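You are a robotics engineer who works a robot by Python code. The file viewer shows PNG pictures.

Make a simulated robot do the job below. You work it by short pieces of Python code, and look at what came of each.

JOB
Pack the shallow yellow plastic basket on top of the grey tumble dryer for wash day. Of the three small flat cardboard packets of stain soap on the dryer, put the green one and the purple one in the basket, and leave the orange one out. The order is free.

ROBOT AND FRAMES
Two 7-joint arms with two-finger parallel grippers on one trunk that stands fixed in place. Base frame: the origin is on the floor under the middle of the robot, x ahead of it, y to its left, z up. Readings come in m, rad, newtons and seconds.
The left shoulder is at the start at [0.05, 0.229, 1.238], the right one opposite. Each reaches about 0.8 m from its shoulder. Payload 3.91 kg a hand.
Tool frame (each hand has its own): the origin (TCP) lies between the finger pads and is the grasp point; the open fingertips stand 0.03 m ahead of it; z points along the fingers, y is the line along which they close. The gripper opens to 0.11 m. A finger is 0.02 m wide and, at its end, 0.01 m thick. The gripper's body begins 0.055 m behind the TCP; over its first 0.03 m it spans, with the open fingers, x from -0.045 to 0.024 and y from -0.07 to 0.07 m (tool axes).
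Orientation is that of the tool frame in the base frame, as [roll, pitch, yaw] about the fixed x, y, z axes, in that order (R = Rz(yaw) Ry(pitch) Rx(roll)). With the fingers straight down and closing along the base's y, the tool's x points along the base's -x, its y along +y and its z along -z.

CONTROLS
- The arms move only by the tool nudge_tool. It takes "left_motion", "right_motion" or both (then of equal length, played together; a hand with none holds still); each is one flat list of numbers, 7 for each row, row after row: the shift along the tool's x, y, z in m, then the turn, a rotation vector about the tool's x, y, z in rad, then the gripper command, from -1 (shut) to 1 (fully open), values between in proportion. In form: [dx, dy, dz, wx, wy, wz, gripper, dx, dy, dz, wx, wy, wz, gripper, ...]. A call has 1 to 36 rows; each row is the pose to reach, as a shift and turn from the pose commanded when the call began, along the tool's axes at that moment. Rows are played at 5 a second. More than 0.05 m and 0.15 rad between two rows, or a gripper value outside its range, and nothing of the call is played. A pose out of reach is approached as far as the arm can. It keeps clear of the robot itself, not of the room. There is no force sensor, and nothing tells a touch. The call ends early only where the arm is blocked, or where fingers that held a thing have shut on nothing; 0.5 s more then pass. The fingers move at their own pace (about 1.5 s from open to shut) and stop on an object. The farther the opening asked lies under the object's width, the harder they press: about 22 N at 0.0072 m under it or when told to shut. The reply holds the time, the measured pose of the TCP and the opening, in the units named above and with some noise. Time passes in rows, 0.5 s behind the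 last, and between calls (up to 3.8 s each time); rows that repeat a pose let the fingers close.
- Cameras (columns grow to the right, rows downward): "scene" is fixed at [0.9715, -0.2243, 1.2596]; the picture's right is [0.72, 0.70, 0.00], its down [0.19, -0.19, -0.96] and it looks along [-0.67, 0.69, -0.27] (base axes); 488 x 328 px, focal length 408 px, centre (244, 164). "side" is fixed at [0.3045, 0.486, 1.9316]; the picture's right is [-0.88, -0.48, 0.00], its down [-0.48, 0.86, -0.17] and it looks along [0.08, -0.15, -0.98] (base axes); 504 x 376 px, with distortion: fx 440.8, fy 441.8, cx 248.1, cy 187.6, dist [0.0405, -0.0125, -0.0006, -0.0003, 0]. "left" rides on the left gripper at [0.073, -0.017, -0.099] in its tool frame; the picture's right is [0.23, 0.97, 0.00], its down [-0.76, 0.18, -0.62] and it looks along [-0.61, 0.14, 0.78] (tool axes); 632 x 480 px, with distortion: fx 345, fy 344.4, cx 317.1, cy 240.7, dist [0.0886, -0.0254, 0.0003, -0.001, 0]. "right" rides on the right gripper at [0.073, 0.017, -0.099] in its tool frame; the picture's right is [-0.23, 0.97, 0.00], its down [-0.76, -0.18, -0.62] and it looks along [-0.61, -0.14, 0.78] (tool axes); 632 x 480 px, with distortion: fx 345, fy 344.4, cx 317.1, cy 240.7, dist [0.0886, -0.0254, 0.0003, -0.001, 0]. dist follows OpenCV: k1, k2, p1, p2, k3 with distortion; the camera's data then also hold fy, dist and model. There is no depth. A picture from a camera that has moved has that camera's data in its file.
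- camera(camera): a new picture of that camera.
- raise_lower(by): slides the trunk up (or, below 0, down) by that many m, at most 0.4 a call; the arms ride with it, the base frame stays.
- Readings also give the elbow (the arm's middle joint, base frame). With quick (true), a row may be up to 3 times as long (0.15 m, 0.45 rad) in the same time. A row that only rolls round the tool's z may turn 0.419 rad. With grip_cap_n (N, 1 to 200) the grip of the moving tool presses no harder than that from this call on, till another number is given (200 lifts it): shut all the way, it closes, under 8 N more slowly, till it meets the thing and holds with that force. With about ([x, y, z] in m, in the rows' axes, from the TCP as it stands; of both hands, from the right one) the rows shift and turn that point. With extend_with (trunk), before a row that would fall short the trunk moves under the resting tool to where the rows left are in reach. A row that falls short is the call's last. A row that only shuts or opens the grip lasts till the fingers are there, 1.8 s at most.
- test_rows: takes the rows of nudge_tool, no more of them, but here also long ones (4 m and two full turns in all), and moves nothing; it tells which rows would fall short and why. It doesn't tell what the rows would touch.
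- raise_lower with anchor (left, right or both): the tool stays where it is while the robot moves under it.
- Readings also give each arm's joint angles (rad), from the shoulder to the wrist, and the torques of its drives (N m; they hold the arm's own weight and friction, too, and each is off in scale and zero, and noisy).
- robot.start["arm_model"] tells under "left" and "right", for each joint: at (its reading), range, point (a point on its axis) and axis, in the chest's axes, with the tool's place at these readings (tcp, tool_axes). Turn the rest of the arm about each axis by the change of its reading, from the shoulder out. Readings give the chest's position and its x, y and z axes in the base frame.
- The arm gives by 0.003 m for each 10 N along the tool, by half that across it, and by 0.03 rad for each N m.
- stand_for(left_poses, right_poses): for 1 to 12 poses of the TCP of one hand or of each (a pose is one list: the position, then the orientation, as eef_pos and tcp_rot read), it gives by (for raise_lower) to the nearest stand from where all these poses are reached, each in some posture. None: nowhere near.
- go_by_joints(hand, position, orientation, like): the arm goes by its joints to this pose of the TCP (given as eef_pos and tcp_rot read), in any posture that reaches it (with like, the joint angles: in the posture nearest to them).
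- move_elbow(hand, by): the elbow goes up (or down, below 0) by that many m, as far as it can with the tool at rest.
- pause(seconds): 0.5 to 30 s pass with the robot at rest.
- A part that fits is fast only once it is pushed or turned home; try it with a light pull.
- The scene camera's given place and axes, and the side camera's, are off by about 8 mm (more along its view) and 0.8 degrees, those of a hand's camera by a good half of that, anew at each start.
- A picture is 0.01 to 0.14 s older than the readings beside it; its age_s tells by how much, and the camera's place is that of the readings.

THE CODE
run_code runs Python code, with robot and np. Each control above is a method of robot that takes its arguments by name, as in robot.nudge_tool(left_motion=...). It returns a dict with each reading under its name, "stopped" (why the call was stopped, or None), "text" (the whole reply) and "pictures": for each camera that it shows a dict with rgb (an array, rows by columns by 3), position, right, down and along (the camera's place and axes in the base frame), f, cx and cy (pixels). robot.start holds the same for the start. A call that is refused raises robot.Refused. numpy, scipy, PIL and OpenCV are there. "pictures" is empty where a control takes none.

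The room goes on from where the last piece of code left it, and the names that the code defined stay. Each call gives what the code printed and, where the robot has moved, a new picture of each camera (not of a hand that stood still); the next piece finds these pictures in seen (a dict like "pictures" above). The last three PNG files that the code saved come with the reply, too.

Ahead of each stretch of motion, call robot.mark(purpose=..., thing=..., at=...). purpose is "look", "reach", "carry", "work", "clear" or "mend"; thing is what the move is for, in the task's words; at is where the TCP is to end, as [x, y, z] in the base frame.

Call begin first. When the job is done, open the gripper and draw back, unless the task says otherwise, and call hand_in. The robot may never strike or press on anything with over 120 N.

Request:
begin()

```text
The code runs in /workdir/runs/start0.
time_s: 0.0
left_eef_pos: [0.2668, 0.3202, 1.2033]
left_tcp_rot: [3.141, 0.002, 3.141]
left_grip_width: 0.1097
left_joint angles: [0.258, 2.002, 0.192, 2.314, -0.951, 1.606, -2.402]
left_joint torques: [3.9, 7.85, 4.72, -3.27, -0.03, -0.01, 0.02]
left_elbow: [0.0354, 0.508, 1.3691]
right_eef_pos: [0.3528, 0.0006, 1.1832]
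right_tcp_rot: [-3.141, -0.001, -3.14]
right_grip_width: 0.1099
right_joint angles: [2.005, 0.291, -1.585, 1.833, -1.14, 1.569, -1.604]
right_joint torques: [12.07, 1.26, 5.9, -3.07, -0.09, 0.01, 0.03]
right_elbow: [0.3268, -0.2982, 1.3643]
trunk travel left (down, up): [-0.458, 0.045]
chest position: [-0.0003, -0.0006, 1.2378]
chest axes: [[1.0, 0.0004, 0.0], [-0.0004, 1.0, 0.0], [0.0, 0.0, 1.0]]
at 0 s; pictures: scene, right, left, side
```

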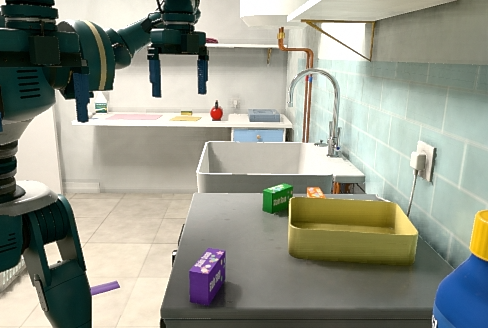

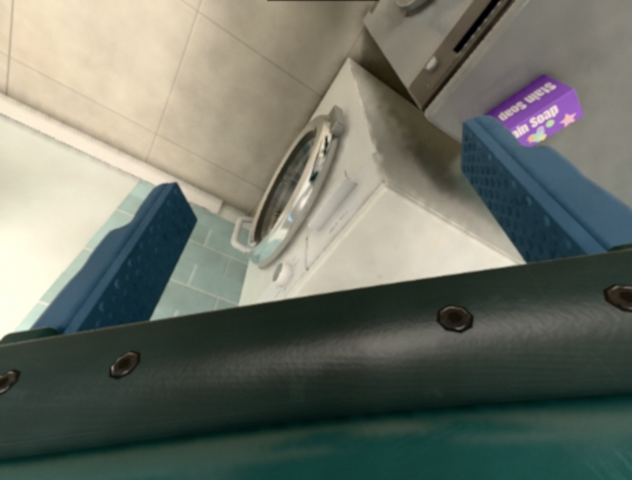

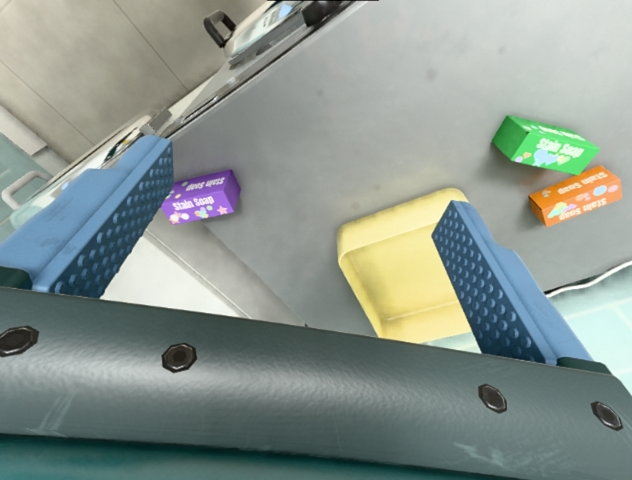

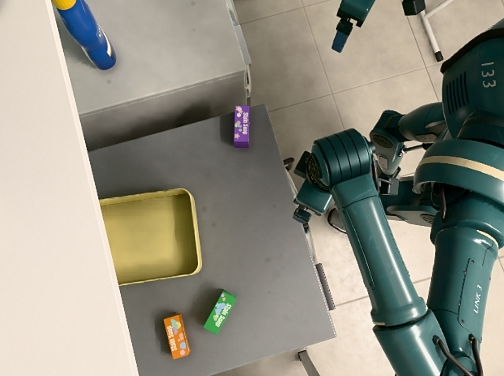

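```python
import cv2
from PIL import Image
S=robot.start
print(S.keys())
for k,p in S['pictures'].items():
    print(k,{a:(b if a!='rgb' else b.shape) for a,b in p.items()})
print(S['arm_model'])
def crop(p,box,s,name):
    im=Image.fromarray(p['rgb']).crop(box)
    im=im.resize((im.width*s,im.height*s),Image.BICUBIC); im.save(name)
P=S['pictures']
crop(P['scene'],(150,160,450,328),4,'a.png')
crop(P['side'],(70,80,350,376),4,'b.png')
crop(P['left'],(0,0,632,480),2,'c.png')
```

```text
dict_keys(['stopped', 'text', 'time_s', 'left_eef_pos', 'left_tcp_rot', 'left_grip_width', 'left_joint angles', 'left_joint torques', 'left_elbow', 'right_eef_pos', 'right_tcp_rot', 'right_grip_width', 'right_joint angles', 'right_joint torques', 'right_elbow', 'trunk travel left (down, up)', 'chest position', 'chest axes', 'pictures', 'arm_model'])
scene {'position': array([ 0.9715, -0.2243,  1.2596]), 'right': array([0.7181, 0.6959, 0.    ]), 'down': array([ 0.1851, -0.191 , -0.964 ]), 'along': array([-0.6709,  0.6922, -0.2659]), 'f': 407.5, 'cx': 244.0, 'cy': 164.0, 'age_s': 0.088, 'rgb': (328, 488, 3)}
right {'position': array([0.2799, 0.0175, 1.2813]), 'right': array([0.2284, 0.9736, 0.001 ]), 'down': array([ 0.761 , -0.1792,  0.6236]), 'along': array([ 0.6072, -0.1417, -0.7817]), 'f': 345.0, 'cx': 317.1, 'cy': 240.7, 'fy': 344.4, 'dist': array([ 0.0886, -0.0254,  0.0003, -0.001 ,  0.    ]), 'model': 'radial', 'age_s': 0.018, 'rgb': (480, 632, 3)}
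left {'position': array([0.194 , 0.3023, 1.3023]), 'right': array([-2.289e-01,  9.735e-01,  7.000e-04]), 'down': array([0.7617, 0.1786, 0.6228]), 'along': array([ 0.6062,  0.143 , -0.7824]), 'f': 345.0, 'cx': 317.1, 'cy': 240.7, 'fy': 344.4, 'dist': array([ 0.0886, -0.0254,  0.0003, -0.001 ,  0.    ]), 'model': 'radial', 'age_s': 0.049, 'rgb': (480, 632, 3)}
side {'position': array([0.3045, 0.486 , 1.9316]), 'right': array([-0.8753, -0.4836,  0.    ]), 'down': array([-0.4763,  0.8621, -0.1729]), 'along': array([ 0.0836, -0.1513, -0.9849]), 'f': 440.8, 'cx': 248.1, 'cy': 187.6, 'fy': 441.8, 'dist': array([ 0.0405, -0.0125, -0.0006, -0.0003,  0.    ]), 'model': 'radial', 'age_s': 0.105, 'rgb': (376, 504, 3)}
{'left': {'at': [0.25831, 2.00119, 0.19181, 2.31378, -0.95155, 1.6057, -2.40192], 'range': [[-1.15192, 2.96706], [-0.40143, 2.56563], [-2.56563, 2.56563], [0.03491, 2.51327], [-2.86234, 2.86234], [-2.00713, 2.00713], [-3.00197, 3.00197]], 'point': [[0.05, 0.1646, 0.0], [0.05, 0.229, 0.0], [0.0401, 0.3135, 0.0375], [0.0351, 0.5091, 0.1334], [0.1166, 0.4568, 0.1484], [0.2673, 0.3194, 0.1555], [0.2673, 0.3194, 0.1005]], 'axis': [[0.0, -1.0, 0.0], [0.9668, 0.0, 0.2554], [0.1066, -0.9088, -0.4034], [0.4122, 0.4096, -0.8139], [-0.7384, 0.6734, -0.0351], [0.6738, 0.7389, 0.0], [-0.0001, 0.0001, 1.0]], 'slides': [False, False, False, False, False, False, False], 'tcp': [0.2673, 0.3194, -0.0345], 'tool_axes': [[-1.0, -0.0004, -0.0001], [-0.0004, 1.0, -0.0001], [0.0001, -0.0001, -1.0]]}, 'right': {'at': [2.00591, 0.29077, -1.58511, 1.83277, -1.13987, 1.56975, -1.60326], 'range': [[-1.15192, 2.96706], [-0.40143, 2.56563], [-2.56563, 2.56563], [0.03491, 2.51327], [-2.86234, 2.86234], [-2.00713, 2.00713], [-3.00197, 3.00197]], 'point': [[0.05, -0.1646, 0.0], [0.05, -0.229, 0.0], [0.1308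, -0.2557, 0.0376], [0.3246, -0.2987, 0.1273], [0.3459, -0.2034, 0.1356], [0.3524, 0.0005, 0.1356], [0.3524, 0.0006, 0.0806]], 'axis': [[0.0, -1.0, 0.0], [0.4215, 0.0, -0.9068], [0.8688, -0.2867, 0.4038], [-0.4177, 0.0137, 0.9085], [0.0319, 0.9995, -0.0004], [-0.9995, 0.0319, -0.0003], [0.0003, 0.0006, -1.0]], 'slides': [False, False, False, False, False, False, False], 'tcp': [0.3524, 0.0007, -0.0544], 'tool_axes': [[-1.0, -0.0005, -0.0003], [-0.0005, 1.0, 0.0006], [0.0003, 0.0006, -1.0]]}}
at 0 s; pictures: a.png, b.png, c.png
```

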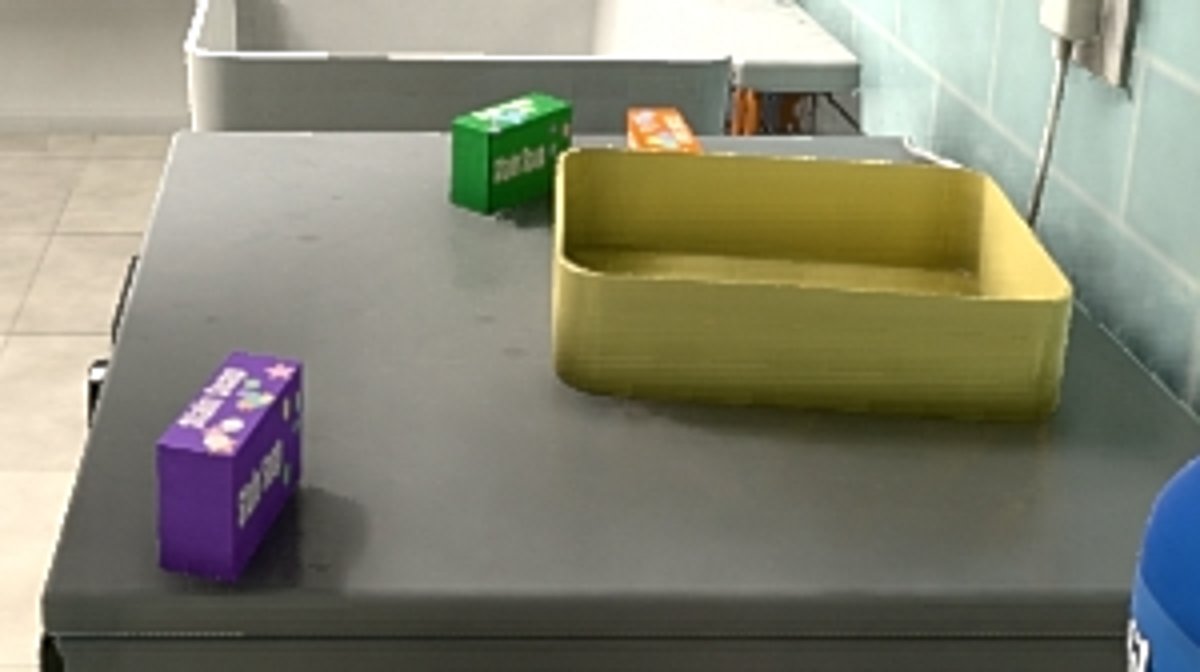

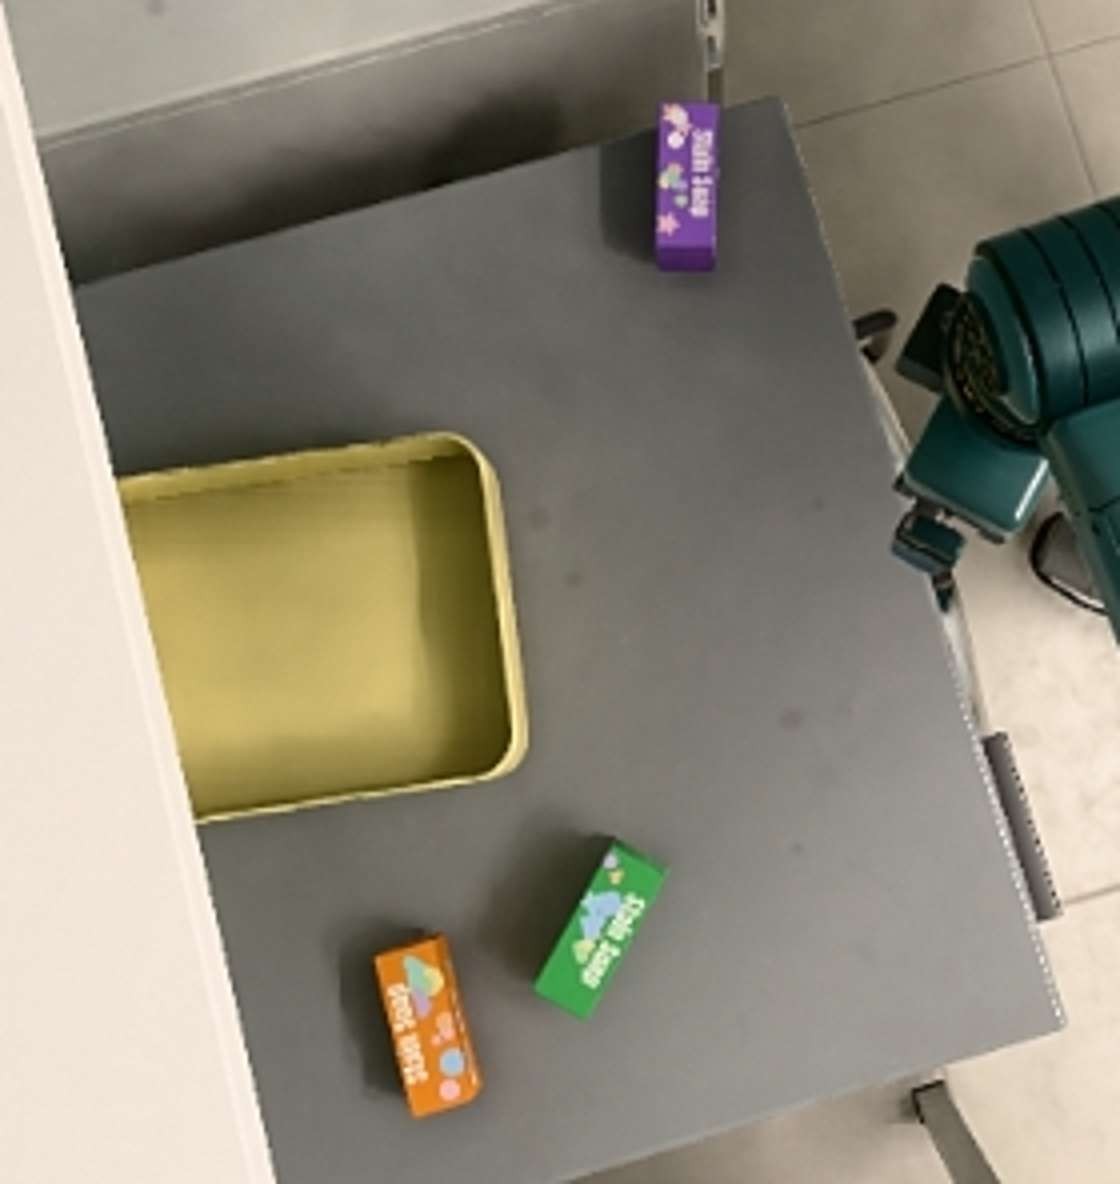

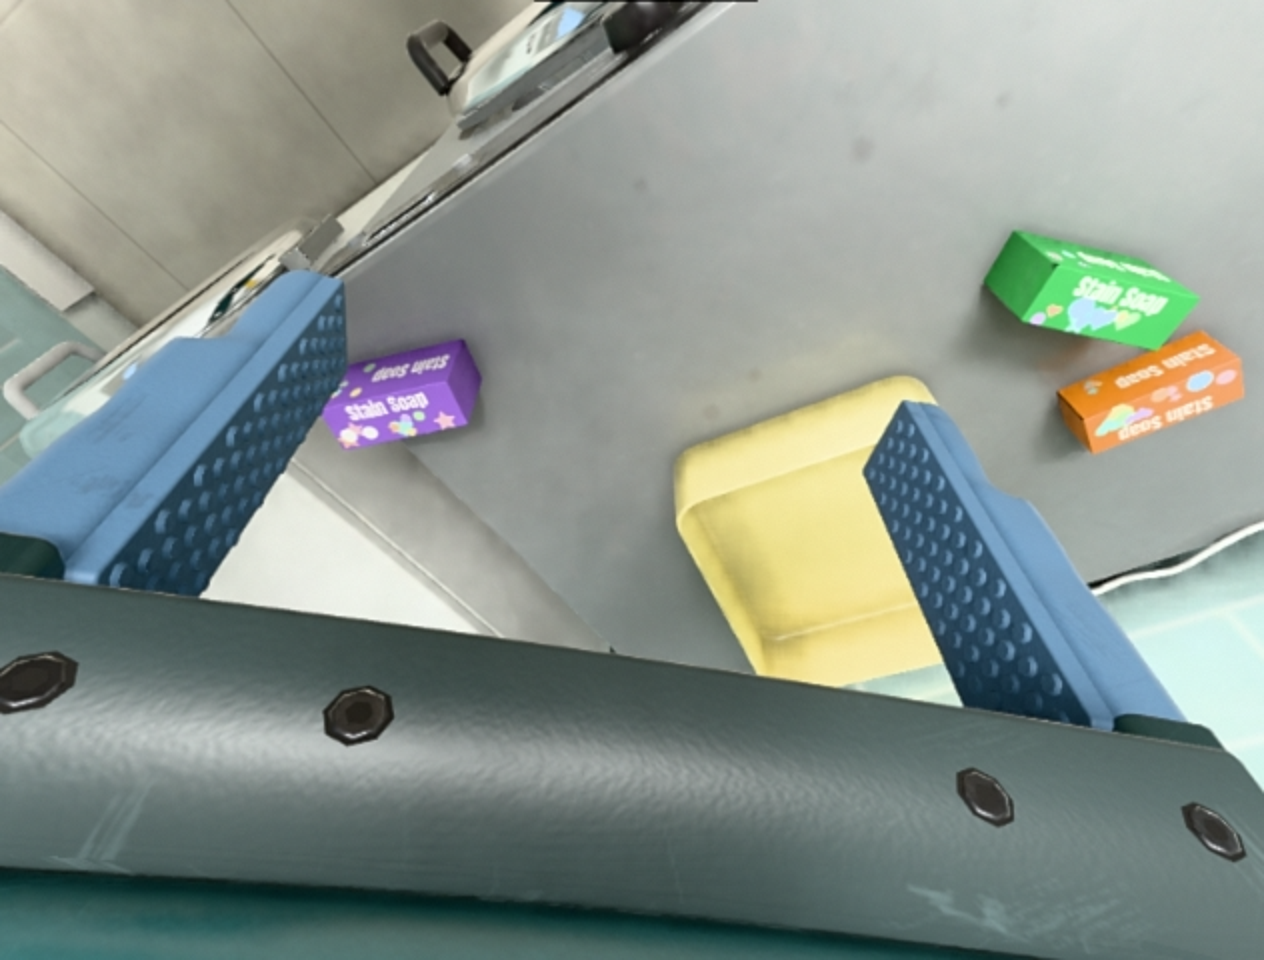

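```python
def K(p): return np.array([[p['f'],0,p['cx']],[0,p.get('fy',p['f']),p['cy']],[0,0,1.]])
def D(p): return np.array(p.get('dist',np.zeros(5)),float)
def ray(p,uv):
    n=cv2.undistortPoints(np.array([[uv]],float),K(p),D(p))[0,0]
    d=n[0]*np.array(p['right'])+n[1]*np.array(p['down'])+np.array(p['along'])
    return np.array(p['position']),d/np.linalg.norm(d)
def proj(p,X):
    X=np.atleast_2d(X)-np.array(p['position'])
    C=X@np.array([p['right'],p['down'],p['along']]).T
    return cv2.projectPoints(C,np.zeros(3),np.zeros(3),K(p),D(p))[0][:,0]
def tri(obs):
    A=np.zeros((3,3));b=np.zeros(3)
    for p,uv in obs:
        o,d=ray(p,uv);M=np.eye(3)-np.outer(d,d);A+=M;b+=M@o
    X=np.linalg.solve(A,b)
    return X,[np.round(proj(p,X)[0]-uv,1) for p,uv in obs]
def onz(p,uv,z):
    o,d=ray(p,uv);return o+d*(z-o[2])/d[2]
np.set_printoptions(precision=4,suppress=True)
sc=lambda x,y:(P['scene'],(150+x/4-.5,160+y/4-.5))
sd=lambda x,y:(P['side'],(70+x/4-.5,80+y/4-.5))
lf=lambda x,y:(P['left'],(x/2-.5,y/2-.5))
pts={
'p_nearL':[sc(158,443),sd(719,102)],
'p_nearR':[sc(233,456),sd(660,102),lf(341,449)],
'p_farR':[sc(302,363),sd(657,246),lf(468,423)],
'p_farL':[sc(234,353),sd(716,246),lf(449,379)],
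'g_nearL':[sc(452,121),sd(667,869),lf(1057,263)],
'g_nearR':[sc(490,133),sd(614,843),lf(1026,322)],
'g_farR':[sc(572,99),sd(535,990),lf(1162,347)],
'g_farL':[sc(535,93),sd(586,1019),lf(1198,297)],
'd_nearL':[sc(45,597),sd(778,96)],
'd_farL':[sc(177,133),sd(1065,1022)],
}
for k,v in pts.items(): print(k,*tri(v))
```

```text
p_nearL [0.4859 0.1482 0.9094] [array([1.1, 0.1]), array([ 0.7, -0.3])]
p_nearR [0.5164 0.1663 0.9085] [array([ 2.8, -0.1]), array([0.9, 0.3]), array([-2.5, -0.6])]
p_farR [0.4743 0.2466 0.9067] [array([ 3.1, -0.7]), array([0.7, 0.7]), array([-3.8, -1.8])]
p_farL [0.4436 0.2309 0.9062] [array([ 2.7, -0.5]), array([0.3, 1.2]), array([-4.9, -1.7])]
g_nearL [0.2892 0.5615 0.9063] [array([ 2.7, -1.9]), array([1.6, 1.7]), array([-8.5, -2.5])]
g_nearR [0.3228 0.5635 0.9069] [array([ 3.3, -2.4]), array([1.4, 1.6]), array([-8.5, -4.1])]
g_farR [0.3214 0.6521 0.9084] [array([ 2.8, -2. ]), array([2.1, 1.2]), array([-7.4, -2.8])]
g_farL [0.2895 0.6516 0.9058] [array([ 2.9, -2. ]), array([2. , 0.9]), array([-7.4, -3.5])]
d_nearL [0.4648 0.1045 0.8474] [array([2. , 0.2]), array([ 1.2, -0.5])]
d_farL [0.0411 0.5225 0.8408] [array([2. , 0.2]), array([ 2.5, -0.8])]
at 0 s; pictures: none, as the robot has not moved
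```

```python
def sheet(items,name,s=8):
    ims=[]
    for p,(x,y),w in items:
        im=Image.fromarray(p['rgb']).crop((x,y,x+w,y+w)).resize((640,640),Image.BICUBIC); ims.append(np.array(im))
    Image.fromarray(np.hstack(ims)).save(name)
sheet([(P['scene'],(170,235),80),(P['side'],(200,90),80),(P['left'],(162,155),80)],'a.png')
sheet([(P['scene'],(250,160),80),(P['side'],(160,284),80),(P['left'],(475,90),160)],'b.png')
sheet([(P['right'],(480,55),128),(P['scene'],(230,0),160),(P['scene'],(270,150),160)],'c.png')
```

```text
at 0 s; pictures: a.png, b.png, c.png
```

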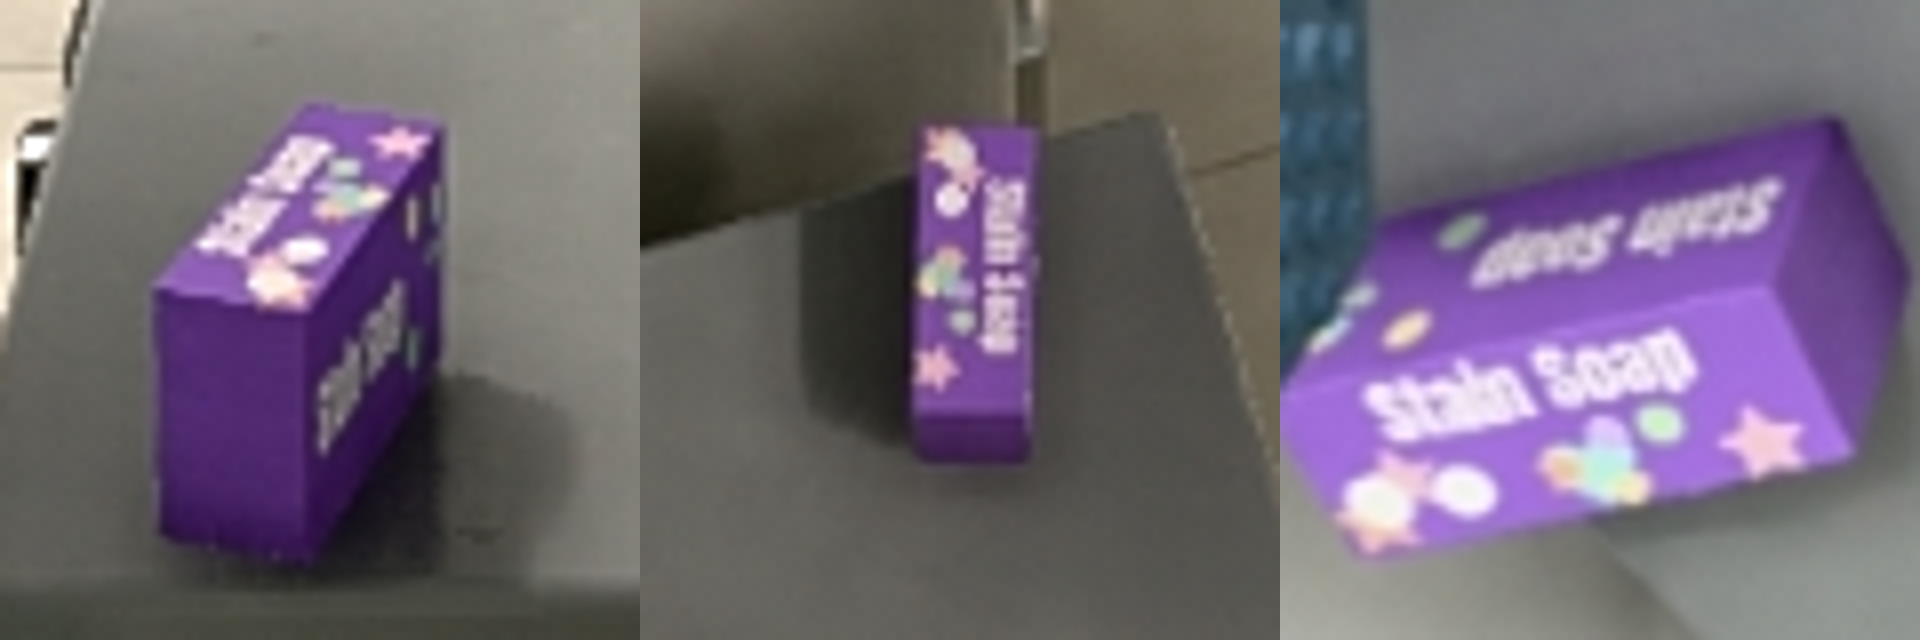

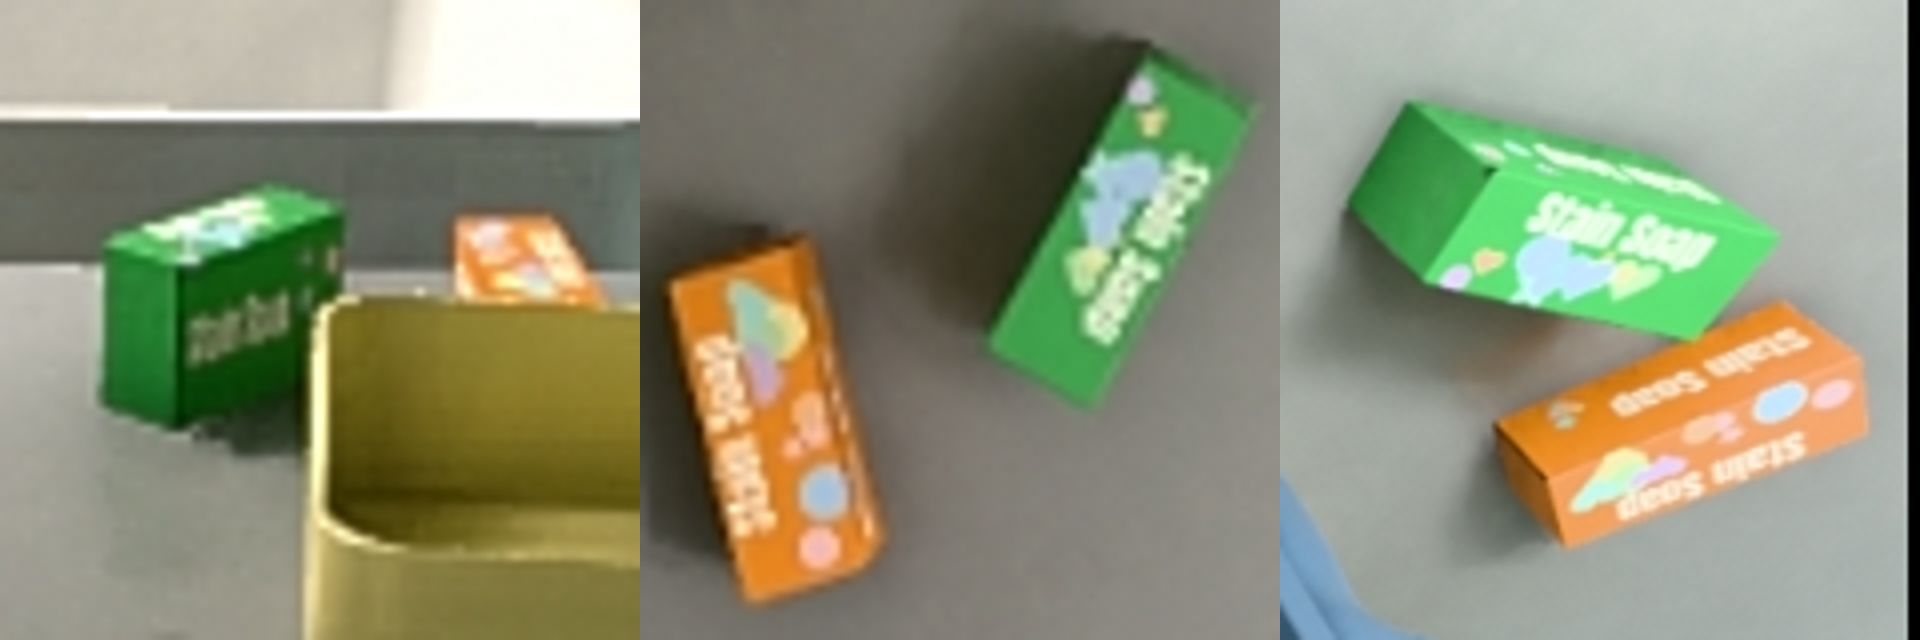

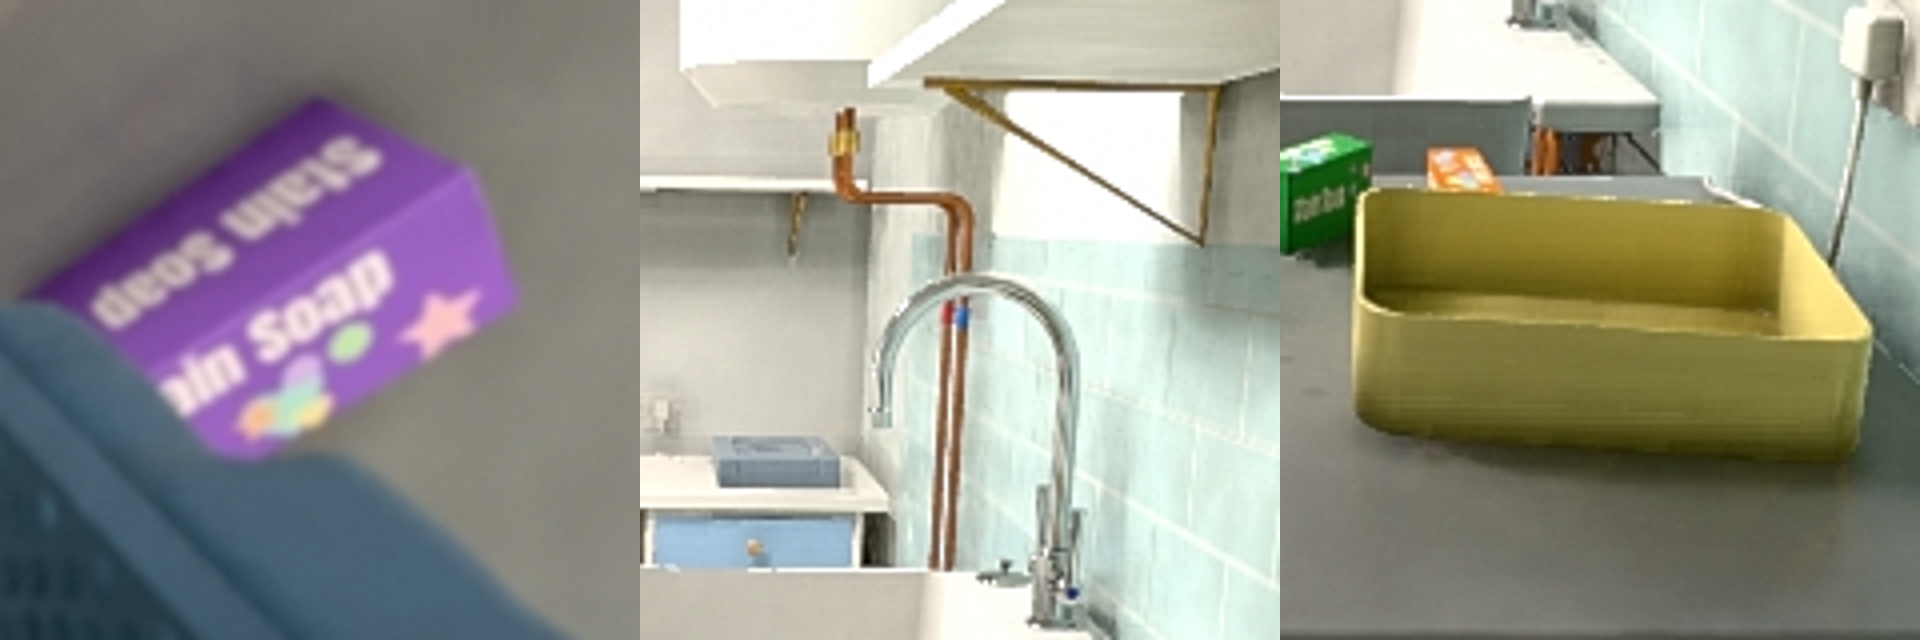

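```python
from scipy.optimize import least_squares
from scipy.spatial.transform import Rotation as Rot
def U(x0,y0,w,i): return lambda x,y:(x0+(x-640*i)*w/640-.5,y0+y*w/640-.5)
obs=[] # (pic, camname, box, corner, uv)
def add(pic,cam,box,u,lst):
    for c,xy in lst: obs.append((pic,cam,box,c,np.array(u(*xy))))
add(P['scene'],'scene',0,U(170,235,80,0),[((-1,1,1),(154,289)),((-1,-1,1),(305,313)),((1,-1,1),(444,123)),((1,1,1),(307,102)),((-1,1,0),(161,541)),((-1,-1,0),(310,567))])
add(P['side'],'side',0,U(200,90,80,1),[((-1,1,1),(1040,125)),((-1,-1,1),(918,122)),((1,-1,1),(913,413)),((1,1,1),(1033,415)),((1,-1,0),(917,464)),((1,1,0),(1030,464))])
add(P['left'],'left',0,U(162,155,80,2),[((-1,-1,1),(1361,561)),((1,-1,1),(1855,457)),((1,1,1),(1771,287)),((1,1,0),(1837,115)),((1,-1,0),(1912,273))])
add(P['right'],'right',0,U(480,55,128,0),[((1,-1,1),(521,299)),((1,1,1),(470,168)),((1,1,0),(320,94))])
add(P['scene'],'scene',1,U(250,160,80,0),[((-1,1,1),(103,243)),((-1,-1,1),(180,262)),((1,-1,1),(346,202)),((1,1,1),(270,185)),((-1,1,0),(102,407)),((-1,-1,0),(178,428))])
add(P['side'],'side',1,U(160,284,80,1),[((-1,1,1),(1254,117)),((-1,-1,1),(1148,57)),((1,-1,1),(985,350)),((1,1,1),(1092,411))])
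add(P['left'],'left',1,U(475,90,160,2),[((-1,1,1),(1497,167)),((-1,-1,1),(1426,282)),((1,-1,1),(1698,341)),((1,1,1),(1780,236)),((-1,1,0),(1410,99)),((-1,-1,0),(1347,204))])
add(P['side'],'side',2,U(160,284,80,1),[((-1,1,1),(787,250)),((-1,-1,1),(668,280)),((1,-1,1),(749,606)),((1,1,1),(866,576))])
add(P['left'],'left',2,U(475,90,160,2),[((-1,1,1),(1545,478)),((-1,-1,1),(1567,549)),((1,-1,1),(1868,431)),((1,1,1),(1861,354)),((-1,1,0),(1494,424)),((1,1,0),(1784,299))])
add(P['scene'],'scene',2,U(250,160,80,0),[((1,-1,1),(551,216)),((1,1,1),(456,216))])
cams=['scene','side','left','right']
def adj(p,v):
    q=dict(p);A=np.array([p['right'],p['down'],p['along']]).T
    q['position']=np.array(p['position'])+A@v[:3]
    B=A@Rot.from_rotvec(v[3:]).as_matrix()
    q['right'],q['down'],q['along']=B.T
    return q
def corner(x,b,c):
    L,W,H,z0=x[24:28];cx,cy,th=x[28+3*b:31+3*b]
    u=np.array([np.cos(th),np.sin(th)]);v=np.array([-u[1],u[0]])
    return np.r_[np.array([cx,cy])+u*c[0]*L/2+v*c[1]*W/2,z0+H*c[2]]
sig=np.r_[[.006,.006,.01,.01,.01,.01]*2,[.003,.003,.004,.005,.005,.005]*2]
def res(x):
    r=[x[:24]/sig]
    for pic,cam,b,c,uv in obs:
        i=cams.index(cam)
        r.append((proj(adj(pic,x[6*i:6*i+6]),corner(x,b,c))[0]-uv)/.5)
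    return np.concatenate(r)
x0=np.r_[np.zeros(24),.09,.033,.055,.85,.48,.2,2.06,.305,.607,1.57,.36,.7,2.3]
s=least_squares(res,x0,x_scale=.01);X=s.x
print(X[:24].reshape(4,6),X[24:28],X[28:].reshape(3,3),np.std(s.fun[24:])*.5)
print(np.sqrt(np.diag(np.linalg.inv(s.jac.T@s.jac)))[24:])
Q={c:adj(P[c],X[6*i:6*i+6]) for i,c in enumerate(cams)}
sc=lambda x,y:(Q['scene'],(150+x/4-.5,160+y/4-.5))
sd=lambda x,y:(Q['side'],(70+x/4-.5,80+y/4-.5))
lf=lambda x,y:(Q['left'],(x/2-.5,y/2-.5))
for z in (.91,.92,.93):
  print(z)
  print(' side',[onz(*sd(*a),z)[:2] for a in [(120,481),(430,433),(485,470),(515,740),(490,778),(198,822)]])
  print(' scene',[onz(*sc(*a),z)[:2] for a in [(1040,300),(600,276),(560,255),(560,160),(585,149),(965,170),(990,178),(1070,287)]])
print('bottom',[onz(*sc(*a),X[27]) for a in [(600,395),(1030,420)]])
# shelf edge
for z in (1.35,1.4,1.45,1.5): print(z,onz(Q['side'],(53,0),z),onz(Q['side'],(138,375),z),onz(Q['scene'],(287,16),z),onz(Q['scene'],(309,0),z))
```

```text
[[-0.0124  0.0129  0.0202  0.0282  0.0287 -0.029 ]
 [-0.0059  0.0103 -0.0202  0.0004  0.0008 -0.0047]
 [-0.0043 -0.0007 -0.0085 -0.0184  0.0183  0.0062]
 [ 0.0045  0.0028  0.0064 -0.0051  0.0066  0.0071]] [0.0914 0.0339 0.0521 0.863 ] [[0.4827 0.2093 2.0675]
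 [0.3074 0.6255 1.5712]
 [0.3666 0.7137 2.3445]] 1.4521400946565892
[0.0008 0.0004 0.0006 0.0044 0.003  0.0025 0.0059 0.003  0.0044 0.0056
 0.0032 0.0051 0.0072]
0.91
 side [array([0.6841, 0.5377]), array([0.539 , 0.4235]), array([0.4991, 0.4268]), array([0.4036, 0.5545]), array([0.4053, 0.5801]), array([0.5388, 0.6823])]
 scene [array([0.6755, 0.5977]), array([0.5004, 0.4522]), array([0.4684, 0.4601]), array([0.3713, 0.5902]), array([0.3687, 0.6209]), array([0.5583, 0.774 ]), array([0.5761, 0.7709]), array([0.6799, 0.6275])]
0.92
 side [array([0.6804, 0.5373]), array([0.5368, 0.4243]), array([0.4972, 0.4275]), array([0.4026, 0.554 ]), array([0.4043, 0.5793]), array([0.5366, 0.6806])]
 scene [array([0.6839, 0.573 ]), array([0.514 , 0.4319]), array([0.483 , 0.4395]), array([0.3888, 0.5657]), array([0.3863, 0.5955]), array([0.5702, 0.744 ]), array([0.5874, 0.741 ]), array([0.6881, 0.602 ])]
0.93
 side [array([0.6768, 0.537 ]), array([0.5345, 0.425 ]), array([0.4953, 0.4282]), array([0.4017, 0.5534]), array([0.4033, 0.5785]), array([0.5343, 0.6788])]
 scene [array([0.6922, 0.5484]), array([0.5276, 0.4116]), array([0.4975, 0.419 ]), array([0.4063, 0.5413]), array([0.4038, 0.5701]), array([0.582, 0.714]), array([0.5987, 0.7111]), array([0.6962, 0.5764])]
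bottom [array([0.5275, 0.4194, 0.863 ]), array([0.6928, 0.5566, 0.863 ])]
1.35 [0.7401 0.3043 1.35  ] [0.3581 0.688  1.35  ] [0.3595 0.5514 1.35  ] [0.5312 0.3851 1.35  ]
1.4 [0.7036 0.3207 1.4   ] [0.3535 0.6724 1.4   ] [0.086  0.9083 1.4   ] [0.3371 0.6652 1.4   ]
1.45 [0.6672 0.337  1.45  ] [0.349  0.6568 1.45  ] [-0.1874  1.2653  1.45  ] [0.143  0.9454 1.45  ]
1.5 [0.6308 0.3534 1.5   ] [0.3444 0.6412 1.5   ] [-0.4608  1.6223  1.5   ] [-0.0511  1.2255  1.5   ]
at 0 s; pictures: none, as the robot has not moved
```

```python
def corner(x,b,c):
    z0=x[24];cx,cy,th,L,W,H=x[25+6*b:31+6*b]
    u=np.array([np.cos(th),np.sin(th)]);v=np.array([-u[1],u[0]])
    return np.r_[np.array([cx,cy])+u*c[0]*L/2+v*c[1]*W/2,z0+H*c[2]]
x0=np.r_[np.zeros(24),.85,.48,.2,2.06,.09,.033,.055,.305,.607,1.57,.09,.033,.055,.36,.7,2.3,.09,.033,.055]
s=least_squares(res,x0,x_scale=.01);X=s.x
print(X[:24].reshape(4,6),X[24],X[25:].reshape(3,6),np.std(s.fun[24:])*.5)
for o,r in zip(obs,s.fun[24:].reshape(-1,2)*.5): print(o[1:4],r.round(1))
```

```text
[[ 0.0001 -0.0013  0.0025  0.0099  0.0105  0.001 ]
 [-0.0006  0.0038  0.0007 -0.0041  0.0021 -0.0011]
 [-0.0002 -0.0014  0.0015  0.0013  0.0022 -0.0004]
 [-0.0006  0.0019 -0.0008 -0.0017 -0.0011 -0.0001]] 0.8537532868606503 [[0.4757 0.2062 2.0515 0.0892 0.0339 0.0591]
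 [0.3048 0.6136 1.5626 0.0889 0.034  0.0581]
 [0.3658 0.7089 2.3576 0.0897 0.0343 0.0375]] 0.2853277592346849
('scene', 0, (-1, 1, 1)) [-0.1  0.2]
('scene', 0, (-1, -1, 1)) [0.  0.1]
('scene', 0, (1, -1, 1)) [-0.1 -0.1]
('scene', 0, (1, 1, 1)) [-0.1  0.2]
('scene', 0, (-1, 1, 0)) [ 0.1 -0.2]
('scene', 0, (-1, -1, 0)) [ 0.1 -0.2]
('side', 0, (-1, 1, 1)) [-0.5  0.1]
('side', 0, (-1, -1, 1)) [0.7 0.2]
('side', 0, (1, -1, 1)) [ 0.2 -0.3]
('side', 0, (1, 1, 1)) [-0.6 -0.2]
('side', 0, (1, -1, 0)) [ 0.4 -0.3]
('side', 0, (1, 1, 0)) [-0.2  0.1]
('left', 0, (-1, -1, 1)) [-0.3  0.2]
('left', 0, (1, -1, 1)) [-0.  -0.1]
('left', 0, (1, 1, 1)) [-0.1 -0.4]
('left', 0, (1, 1, 0)) [ 0.4 -0.3]
('left', 0, (1, -1, 0)) [0.4 0.6]
('right', 0, (1, -1, 1)) [0.2 0.1]
('right', 0, (1, 1, 1)) [0.1 0.1]
('right', 0, (1, 1, 0)) [-0.3 -0.2]
('scene', 1, (-1, 1, 1)) [ 0.  -0.2]
('scene', 1, (-1, -1, 1)) [0.  0.3]
('scene', 1, (1, -1, 1)) [-0.1  0.4]
('scene', 1, (1, 1, 1)) [-0.2 -0.1]
('scene', 1, (-1, 1, 0)) [-0.1 -0.5]
('scene', 1, (-1, -1, 0)) [-0.1  0.1]
('side', 1, (-1, 1, 1)) [-0.3  0.5]
('side', 1, (-1, -1, 1)) [-0.1  0.3]
('side', 1, (1, -1, 1)) [ 0.1 -0.2]
('side', 1, (1, 1, 1)) [0.  0.1]
('left', 1, (-1, 1, 1)) [0.2 0.7]
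('left', 1, (-1, -1, 1)) [-0.5 -0.4]
('left', 1, (1, -1, 1)) [-0.5 -0.1]
('left', 1, (1, 1, 1)) [ 0.7 -0.1]
('left', 1, (-1, 1, 0)) [-0.3  0.2]
('left', 1, (-1, -1, 0)) [-0.  -0.2]
('side', 2, (-1, 1, 1)) [ 0.  -0.2]
('side', 2, (-1, -1, 1)) [0.2 0.5]
('side', 2, (1, -1, 1)) [-0.2  0.2]
('side', 2, (1, 1, 1)) [ 0.1 -0.7]
('left', 2, (-1, 1, 1)) [0.3 0.4]
('left', 2, (-1, -1, 1)) [-0.4 -0.3]
('left', 2, (1, -1, 1)) [0.3 0.1]
('left', 2, (1, 1, 1)) [-0.  -0.4]
('left', 2, (-1, 1, 0)) [-0.2 -0.2]
('left', 2, (1, 1, 0)) [0.  0.2]
('scene', 2, (1, -1, 1)) [ 0.2 -0.1]
('scene', 2, (1, 1, 1)) [0.4 0. ]
at 0 s; pictures: none, as the robot has not moved
```

```python
Q={c:adj(P[c],X[6*i:6*i+6]) for i,c in enumerate(cams)}
Z0=X[24]
for z in (.915,.92,.925):
  print(z)
  print(' side',[onz(*sd(*a),z)[:2] for a in [(120,481),(430,433),(485,470),(515,740),(490,778),(198,822)]])
  print(' scene',[onz(*sc(*a),z)[:2] for a in [(1040,300),(600,276),(560,255),(560,160),(585,149),(965,170),(990,178),(1070,287)]])
  print(' left',[onz(*lf(*a),z)[:2] for a in [(755,675),(678,525),(695,503),(875,445)]])
print('bottom',[onz(*sc(*a),Z0) for a in [(600,395),(1030,420)]])
for z in (1.35,1.36,1.37,1.38,1.39,1.4): print(z,onz(Q['side'],(53,0),z),onz(Q['side'],(138,375),z),onz(Q['scene'],(287,16),z),onz(Q['scene'],(309,0),z),onz(Q['scene'],(287,21),z))
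print('dryer',[onz(*sd(*a),Z0) for a in [(778,96),(1065,1022)]])
print('bottle',tri([(Q['side'],(66,2)),(Q['scene'],(487,240))]))
```

```text
0.915
 side [array([0.6724, 0.5277]), array([0.5304, 0.4169]), array([0.4915, 0.4202]), array([0.3989, 0.5452]), array([0.4006, 0.5702]), array([0.5314, 0.6695])]
 scene [array([0.6922, 0.5525]), array([0.5154, 0.424 ]), array([0.4838, 0.4316]), array([0.3928, 0.5507]), array([0.3918, 0.5781]), array([0.5829, 0.7081]), array([0.6   , 0.7051]), array([0.6969, 0.5787])]
 left [array([0.6837, 0.5306]), array([0.5237, 0.414 ]), array([0.5   , 0.4203]), array([0.4225, 0.5242])]
0.92
 side [array([0.6706, 0.5276]), array([0.5293, 0.4173]), array([0.4905, 0.4206]), array([0.3984, 0.5449]), array([0.4002, 0.5698]), array([0.5303, 0.6686])]
 scene [array([0.6962, 0.5413]), array([0.522 , 0.4146]), array([0.4908, 0.4221]), array([0.4012, 0.5395]), array([0.4001, 0.5665]), array([0.5885, 0.6946]), array([0.6053, 0.6916]), array([0.7009, 0.5671])]
 left [array([0.6773, 0.5277]), array([0.5194, 0.4126]), array([0.4961, 0.4188]), array([0.4195, 0.5213])]
0.925
 side [array([0.6687, 0.5274]), array([0.5282, 0.4176]), array([0.4896, 0.4209]), array([0.3979, 0.5447]), array([0.3997, 0.5694]), array([0.5292, 0.6678])]
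 scene [array([0.7002, 0.53  ]), array([0.5286, 0.4053]), array([0.4978, 0.4126]), array([0.4095, 0.5283]), array([0.4085, 0.5549]), array([0.5941, 0.6811]), array([0.6107, 0.6782]), array([0.7048, 0.5555])]
 left [array([0.671 , 0.5247]), array([0.5151, 0.4111]), array([0.4921, 0.4172]), array([0.4166, 0.5184])]
bottom [array([0.5245, 0.4153, 0.8538]), array([0.6971, 0.5438, 0.8538])]
1.35 [0.7224 0.3005 1.35  ] [0.3557 0.6727 1.35  ] [0.3516 0.5735 1.35  ] [0.5502 0.3759 1.35  ] [0.2658 0.6847 1.35  ]
1.36 [0.7152 0.3037 1.36  ] [0.3548 0.6695 1.36  ] [0.2828 0.6621 1.36  ] [0.5035 0.4425 1.36  ] [0.1874 0.7856 1.36  ]
1.37 [0.708 0.307 1.37 ] [0.3539 0.6664 1.37  ] [0.214  0.7507 1.37  ] [0.4568 0.509  1.37  ] [0.1091 0.8866 1.37  ]
1.38 [0.7007 0.3102 1.38  ] [0.353  0.6632 1.38  ] [0.1452 0.8393 1.38  ] [0.4101 0.5756 1.38  ] [0.0307 0.9875 1.38  ]
1.39 [0.6935 0.3135 1.39  ] [0.3521 0.66   1.39  ] [0.0764 0.9279 1.39  ] [0.3634 0.6422 1.39  ] [-0.0477  1.0885  1.39  ]
1.4 [0.6863 0.3167 1.4   ] [0.3512 0.6569 1.4   ] [0.0076 1.0165 1.4   ] [0.3167 0.7088 1.4   ] [-0.126   1.1894  1.4   ]
dryer [array([0.4603, 0.1168, 0.8538]), array([0.0429, 0.5325, 0.8538])]
bottle (array([0.8891, 0.2055, 1.0864]), [array([-0.8, -0.3]), array([-1.6,  0.4])])
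at 0 s; pictures: none, as the robot has not moved
```

```python
from scipy.interpolate import PchipInterpolator
def Rdown(a):
    x=np.array([np.cos(a),np.sin(a),0]);z=np.array([0,0,-1.]);return np.array([x,np.cross(z,x),z]).T
g=lambda w:float(np.clip(w/0.055-1,-1,1))
cur=dict(p=np.array(S['left_eef_pos']),R=Rot.from_euler('xyz',S['left_tcp_rot']).as_matrix(),a=np.pi,g=1.)
def rows(poses):
    out=[]
    for p,a,gr in poses:
        out+=list(cur['R'].T@(np.array(p)-cur['p']))+list(Rot.from_matrix(cur['R'].T@Rdown(a)).as_rotvec())+[gr]
    return [float(v) for v in out]
def path(way,step=.04,turn=.13):
    W=np.array([np.r_[cur['p'],cur['a'],cur['g']]]+[np.r_[p,a,gr] for p,a,gr in way])
    cost=lambda W:np.maximum(np.linalg.norm(np.diff(W[:,:3],axis=0),axis=1)/step,np.abs(np.diff(W[:,3]))/turn)
    t=np.r_[0,np.cumsum(cost(W))]
    F=PchipInterpolator(t,W)(np.linspace(0,t[-1],400));s=np.r_[0,np.cumsum(cost(F))]
    n=int(np.ceil(s[-1]+1.8))
    w=np.minimum(1,np.minimum((np.arange(n)+1)/2.2,(n-np.arange(n))/3.2));k=np.cumsum(w)/w.sum()*s[-1]
    G=np.array([np.interp(k,s,F[:,j]) for j in range(5)]).T
    return [(r[:3],r[3],float(np.clip(r[4],-1,1))) for r in G]
def go(poses,**kw):
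    r=robot.nudge_tool(left_motion=rows(poses),**kw)
    p,a,gr=poses[-1];cur.update(p=np.array(p),R=Rdown(a),a=a,g=gr)
    print(r['text']);print('aim',cur['p'],Rot.from_matrix(cur['R']).as_euler('xyz'));return r
ab=np.radians(37.3);bu=np.array([np.cos(ab),np.sin(ab)]);bv=np.array([-bu[1],bu[0]])
wallmid=np.array([0.447,0.481])
Pp=X[25:27];ap=X[27]+np.pi;Pg=X[31:33];ag=X[33]+np.pi
Tp=wallmid+bu*.08-bv*.036;Tg=wallmid+bu*.08+bv*.036;aB=ab+np.pi
print(Tp,Tg)
seq=[(np.r_[Pp,.98],ap,0),(np.r_[Pp,.894],ap,0),(np.r_[Pp,1.0],ap,0),(np.r_[Tp,1.0],aB,0),(np.r_[Tp,.897],aB,0),(np.r_[Tp,1.0],aB,0),(np.r_[Pg,.98],ag,0),(np.r_[Pg,.894],ag,0),(np.r_[Pg,1.0],ag,0),(np.r_[Tg,1.0],aB,0),(np.r_[Tg,.897],aB,0)]
print(robot.test_rows(left_motion=rows(seq))['text'])
pa=path([(np.r_[Pp+[-.025,.014],1.04],ap-.2,g(.075)),(np.r_[Pp,.975],ap,g(.07))])
print(len(pa),robot.test_rows(left_motion=rows(pa))['text'])
```

```text
[0.5325 0.5008] [0.4888 0.5581]
left hand would fall short: row 2, 3, 5, 6, 11 (row 2: joint 1, 2 at its end (1 is at the shoulder); short by 0.083 m and 0.0 rad; another posture of the arm reaches the last pose; with extend_with the robot looks for a place from which the rows are in reach)
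18 every row is in reach
at 0 s; pictures: scene, side
```

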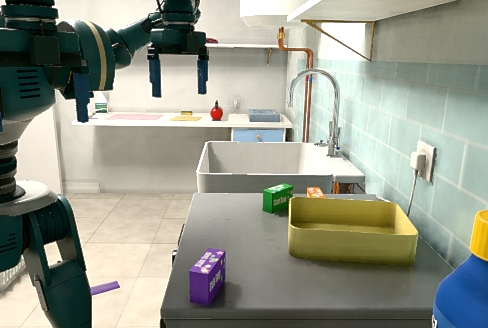

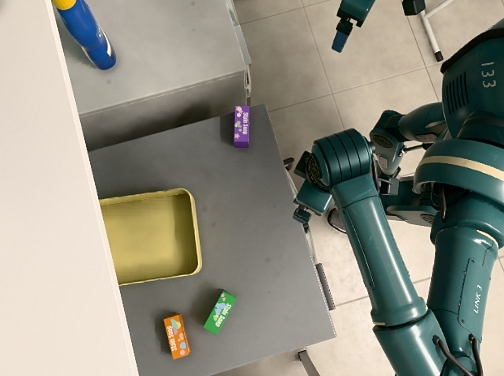

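```python
def pose6(p,a): return [float(v) for v in np.r_[p,Rot.from_matrix(Rdown(a)).as_euler('xyz')]]
print(robot.stand_for(left_poses=[pose6(p,a) for p,a,_ in seq])['text'])
seq2=seq[6:]+[(np.r_[Tg,1.0],aB,0)]+seq[:6]
print('green first',robot.test_rows(left_motion=rows(seq2))['text'])
for dz in (.08,.12,.16,.2):
    for nm,sq in (('p',seq),('g',seq2)):
        print(dz,nm,robot.test_rows(left_motion=rows([(p+[0,0,dz],a,gr) for p,a,gr in sq]))['text'])
```

```text
by: -0.1
green first every row is in reach
0.08 p every row is in reach
0.08 g every row is in reach
0.12 p every row is in reach
0.12 g every row is in reach
0.16 p every row is in reach
0.16 g every row is in reach
0.2 p left hand would fall short: row 7 (row 7: joint 6 at its end (1 is at the shoulder); short by 0.033 m and 0.122 rad; another posture of the arm reaches the last pose; with extend_with the robot looks for a place from which the rows are in reach)
0.2 g every row is in reach
at 0 s; pictures: scene, side
```

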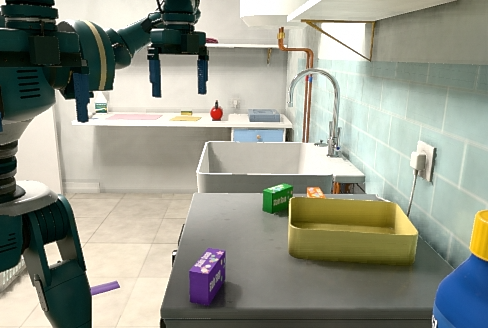

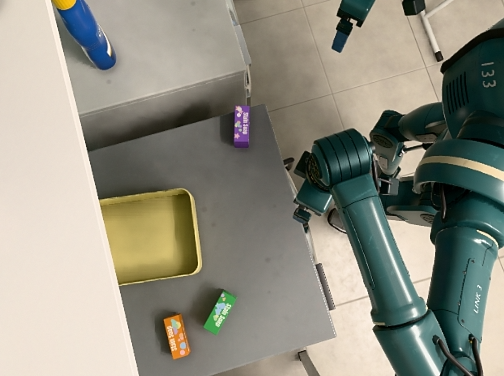

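```python
robot.mark(purpose="reach",thing="green packet of stain soap",at=[float(Pg[0]),float(Pg[1]),.894])
r=robot.raise_lower(by=-0.1);print(r['text'])
cur['p']=cur['p']+[0,0,-.1]
print(cur['p']-np.array(r['left_eef_pos']))
pa=path([(np.r_[Pg+[-.004,-.04],1.015],ag-.18,g(.075)),(np.r_[Pg,.975],ag,g(.07))])
t=robot.test_rows(left_motion=rows(pa))['text'];print(len(pa),t)
if 'every row' in t and np.linalg.norm(cur['p']-np.array(r['left_eef_pos']))<.006: r=go(pa)
```

```text
time_s: 1.8
left_eef_pos: [0.2671, 0.3202, 1.1042]
left_tcp_rot: [3.141, 0.002, -3.14]
left_grip_width: 0.1097
left_joint angles: [0.257, 2.002, 0.195, 2.311, -0.949, 1.607, -2.403]
left_joint torques: [3.44, 7.4, 4.28, -2.42, -0.09, -0.09, 0.06]
left_elbow: [0.036, 0.5076, 1.2713]
right_eef_pos: [0.3511, 0.0017, 1.0847]
right_tcp_rot: [3.141, -0.001, 3.141]
right_grip_width: 0.1099
right_joint angles: [2.007, 0.29, -1.585, 1.831, -1.138, 1.571, -1.604]
right_joint torques: [11.8, 1.0, 5.49, -3.0, -0.13, -0.13, 0.02]
right_elbow: [0.3263, -0.2989, 1.2636]
trunk travel left (down, up): [-0.358, 0.145]
chest position: [-0.0002, -0.0008, 1.1378]
chest axes: [[1.0, 0.0, 0.0], [0.0, 1.0, 0.0], [0.0, 0.0, 1.0]]
[-0.0003  0.     -0.0009]
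14 every row is in reach
time_s: 5.0
left_eef_pos: [0.3027, 0.6139, 0.9737]
left_tcp_rot: [-3.141, 0.0, -1.579]
left_grip_width: 0.07
left_joint angles: [0.48, 1.908, -0.735, 1.566, -1.265, 1.351, -1.812]
left_joint torques: [4.66, 12.76, 6.07, -1.05, 0.02, -0.06, 0.04]
left_elbow: [0.0211, 0.5263, 1.224]
right_eef_pos: [0.352, 0.0003, 1.0839]
right_tcp_rot: [-3.141, -0.001, 3.141]
right_grip_width: 0.1099
right_joint angles: [2.007, 0.29, -1.585, 1.833, -1.14, 1.571, -1.604]
right_joint torques: [11.99, 0.94, 5.74, -3.11, -0.04, -0.02, -0.01]
right_elbow: [0.3254, -0.3, 1.2636]
left joints allow a turn about the tool's z of: [1.222, -5.585]
trunk travel left (down, up): [-0.358, 0.145]
chest position: [-0.0002, -0.0008, 1.1375]
chest axes: [[1.0, 0.0, 0.0], [0.0, 1.0, 0.0], [0.0, 0.0, 1.0]]
aim [0.3048 0.6136 0.975 ] [-3.1416  0.     -1.579 ]
at 5 s; pictures: scene, right, left, side
```

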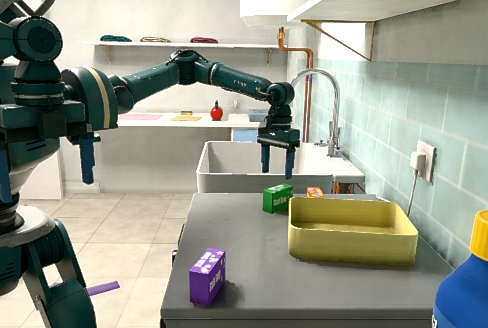

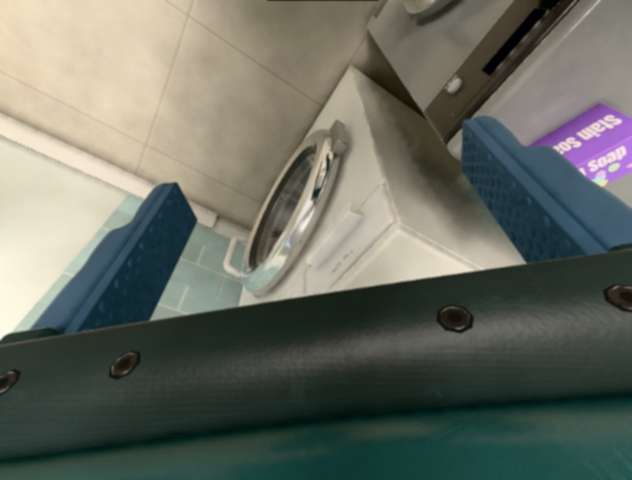

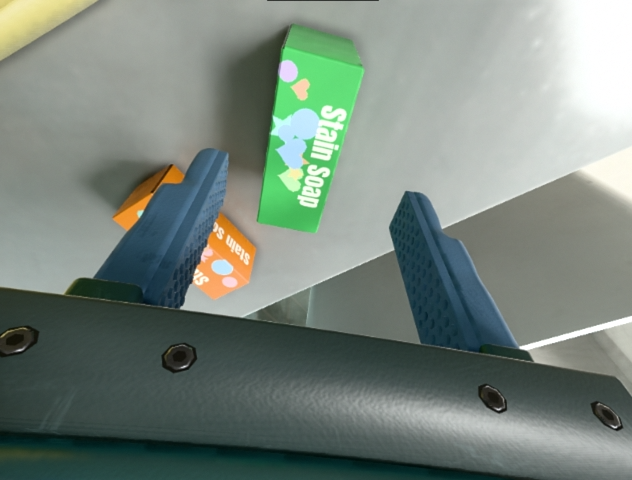

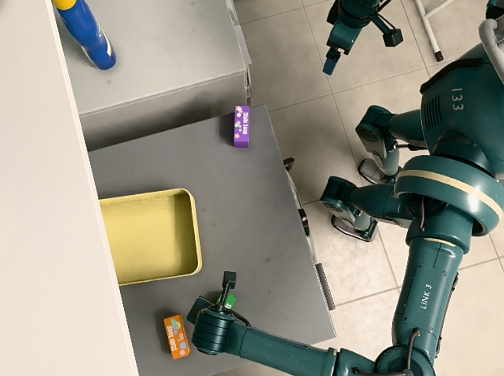

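```python
L1=seen['left']
add(L1,'left',1,lambda x,y:(x,y),[((-1,-1,1),(281.5,48)),((-1,1,1),(364,67)),((1,1,1),(316.5,233)),((1,-1,1),(257,222)),((-1,-1,0),(291,24)),((-1,1,0),(353,40))])
q=adj(L1,X[12:18])
for o in obs[-6:]: print(o[3],proj(q,corner(X,1,o[3]))[0]-o[4])
s=least_squares(res,X,x_scale=.01);X=s.x
print(X[:24].reshape(4,6),X[24],X[25:].reshape(3,6),np.std(s.fun[24:])*.5)
q=adj(L1,X[12:18])
Rm=Rot.from_euler('xyz',r['left_tcp_rot']).as_matrix()
print(proj(q,[np.array(r['left_eef_pos'])+Rm@[a,b,.03] for a in(-.01,.01) for b in(-.035,.035)]))
```

```text
(-1, -1, 1) [19.31    5.6138]
(-1, 1, 1) [16.2439  7.7623]
(1, 1, 1) [10.9956  4.5433]
(1, -1, 1) [12.5712  4.7651]
(-1, -1, 0) [13.4405  6.3472]
(-1, 1, 0) [12.322   7.3683]
[[ 0.0029  0.0001 -0.0014  0.0097  0.012  -0.0003]
 [-0.002   0.004   0.001  -0.0026 -0.0012  0.0007]
 [ 0.0023 -0.0005  0.0038 -0.0042 -0.0027  0.0002]
 [-0.0002  0.0041  0.0008 -0.0039 -0.0012  0.002 ]] 0.8524764409305036 [[0.4806 0.2068 2.0498 0.0896 0.034  0.0593]
 [0.3098 0.615  1.5672 0.0882 0.0341 0.0587]
 [0.3714 0.7104 2.3582 0.0896 0.0342 0.0378]] 0.35573428061430873
[[230.6418 196.0063]
 [387.698  226.4826]
 [234.232  152.2922]
 [404.8692 188.5832]]
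at 5 s; pictures: none, as the robot has not moved
```

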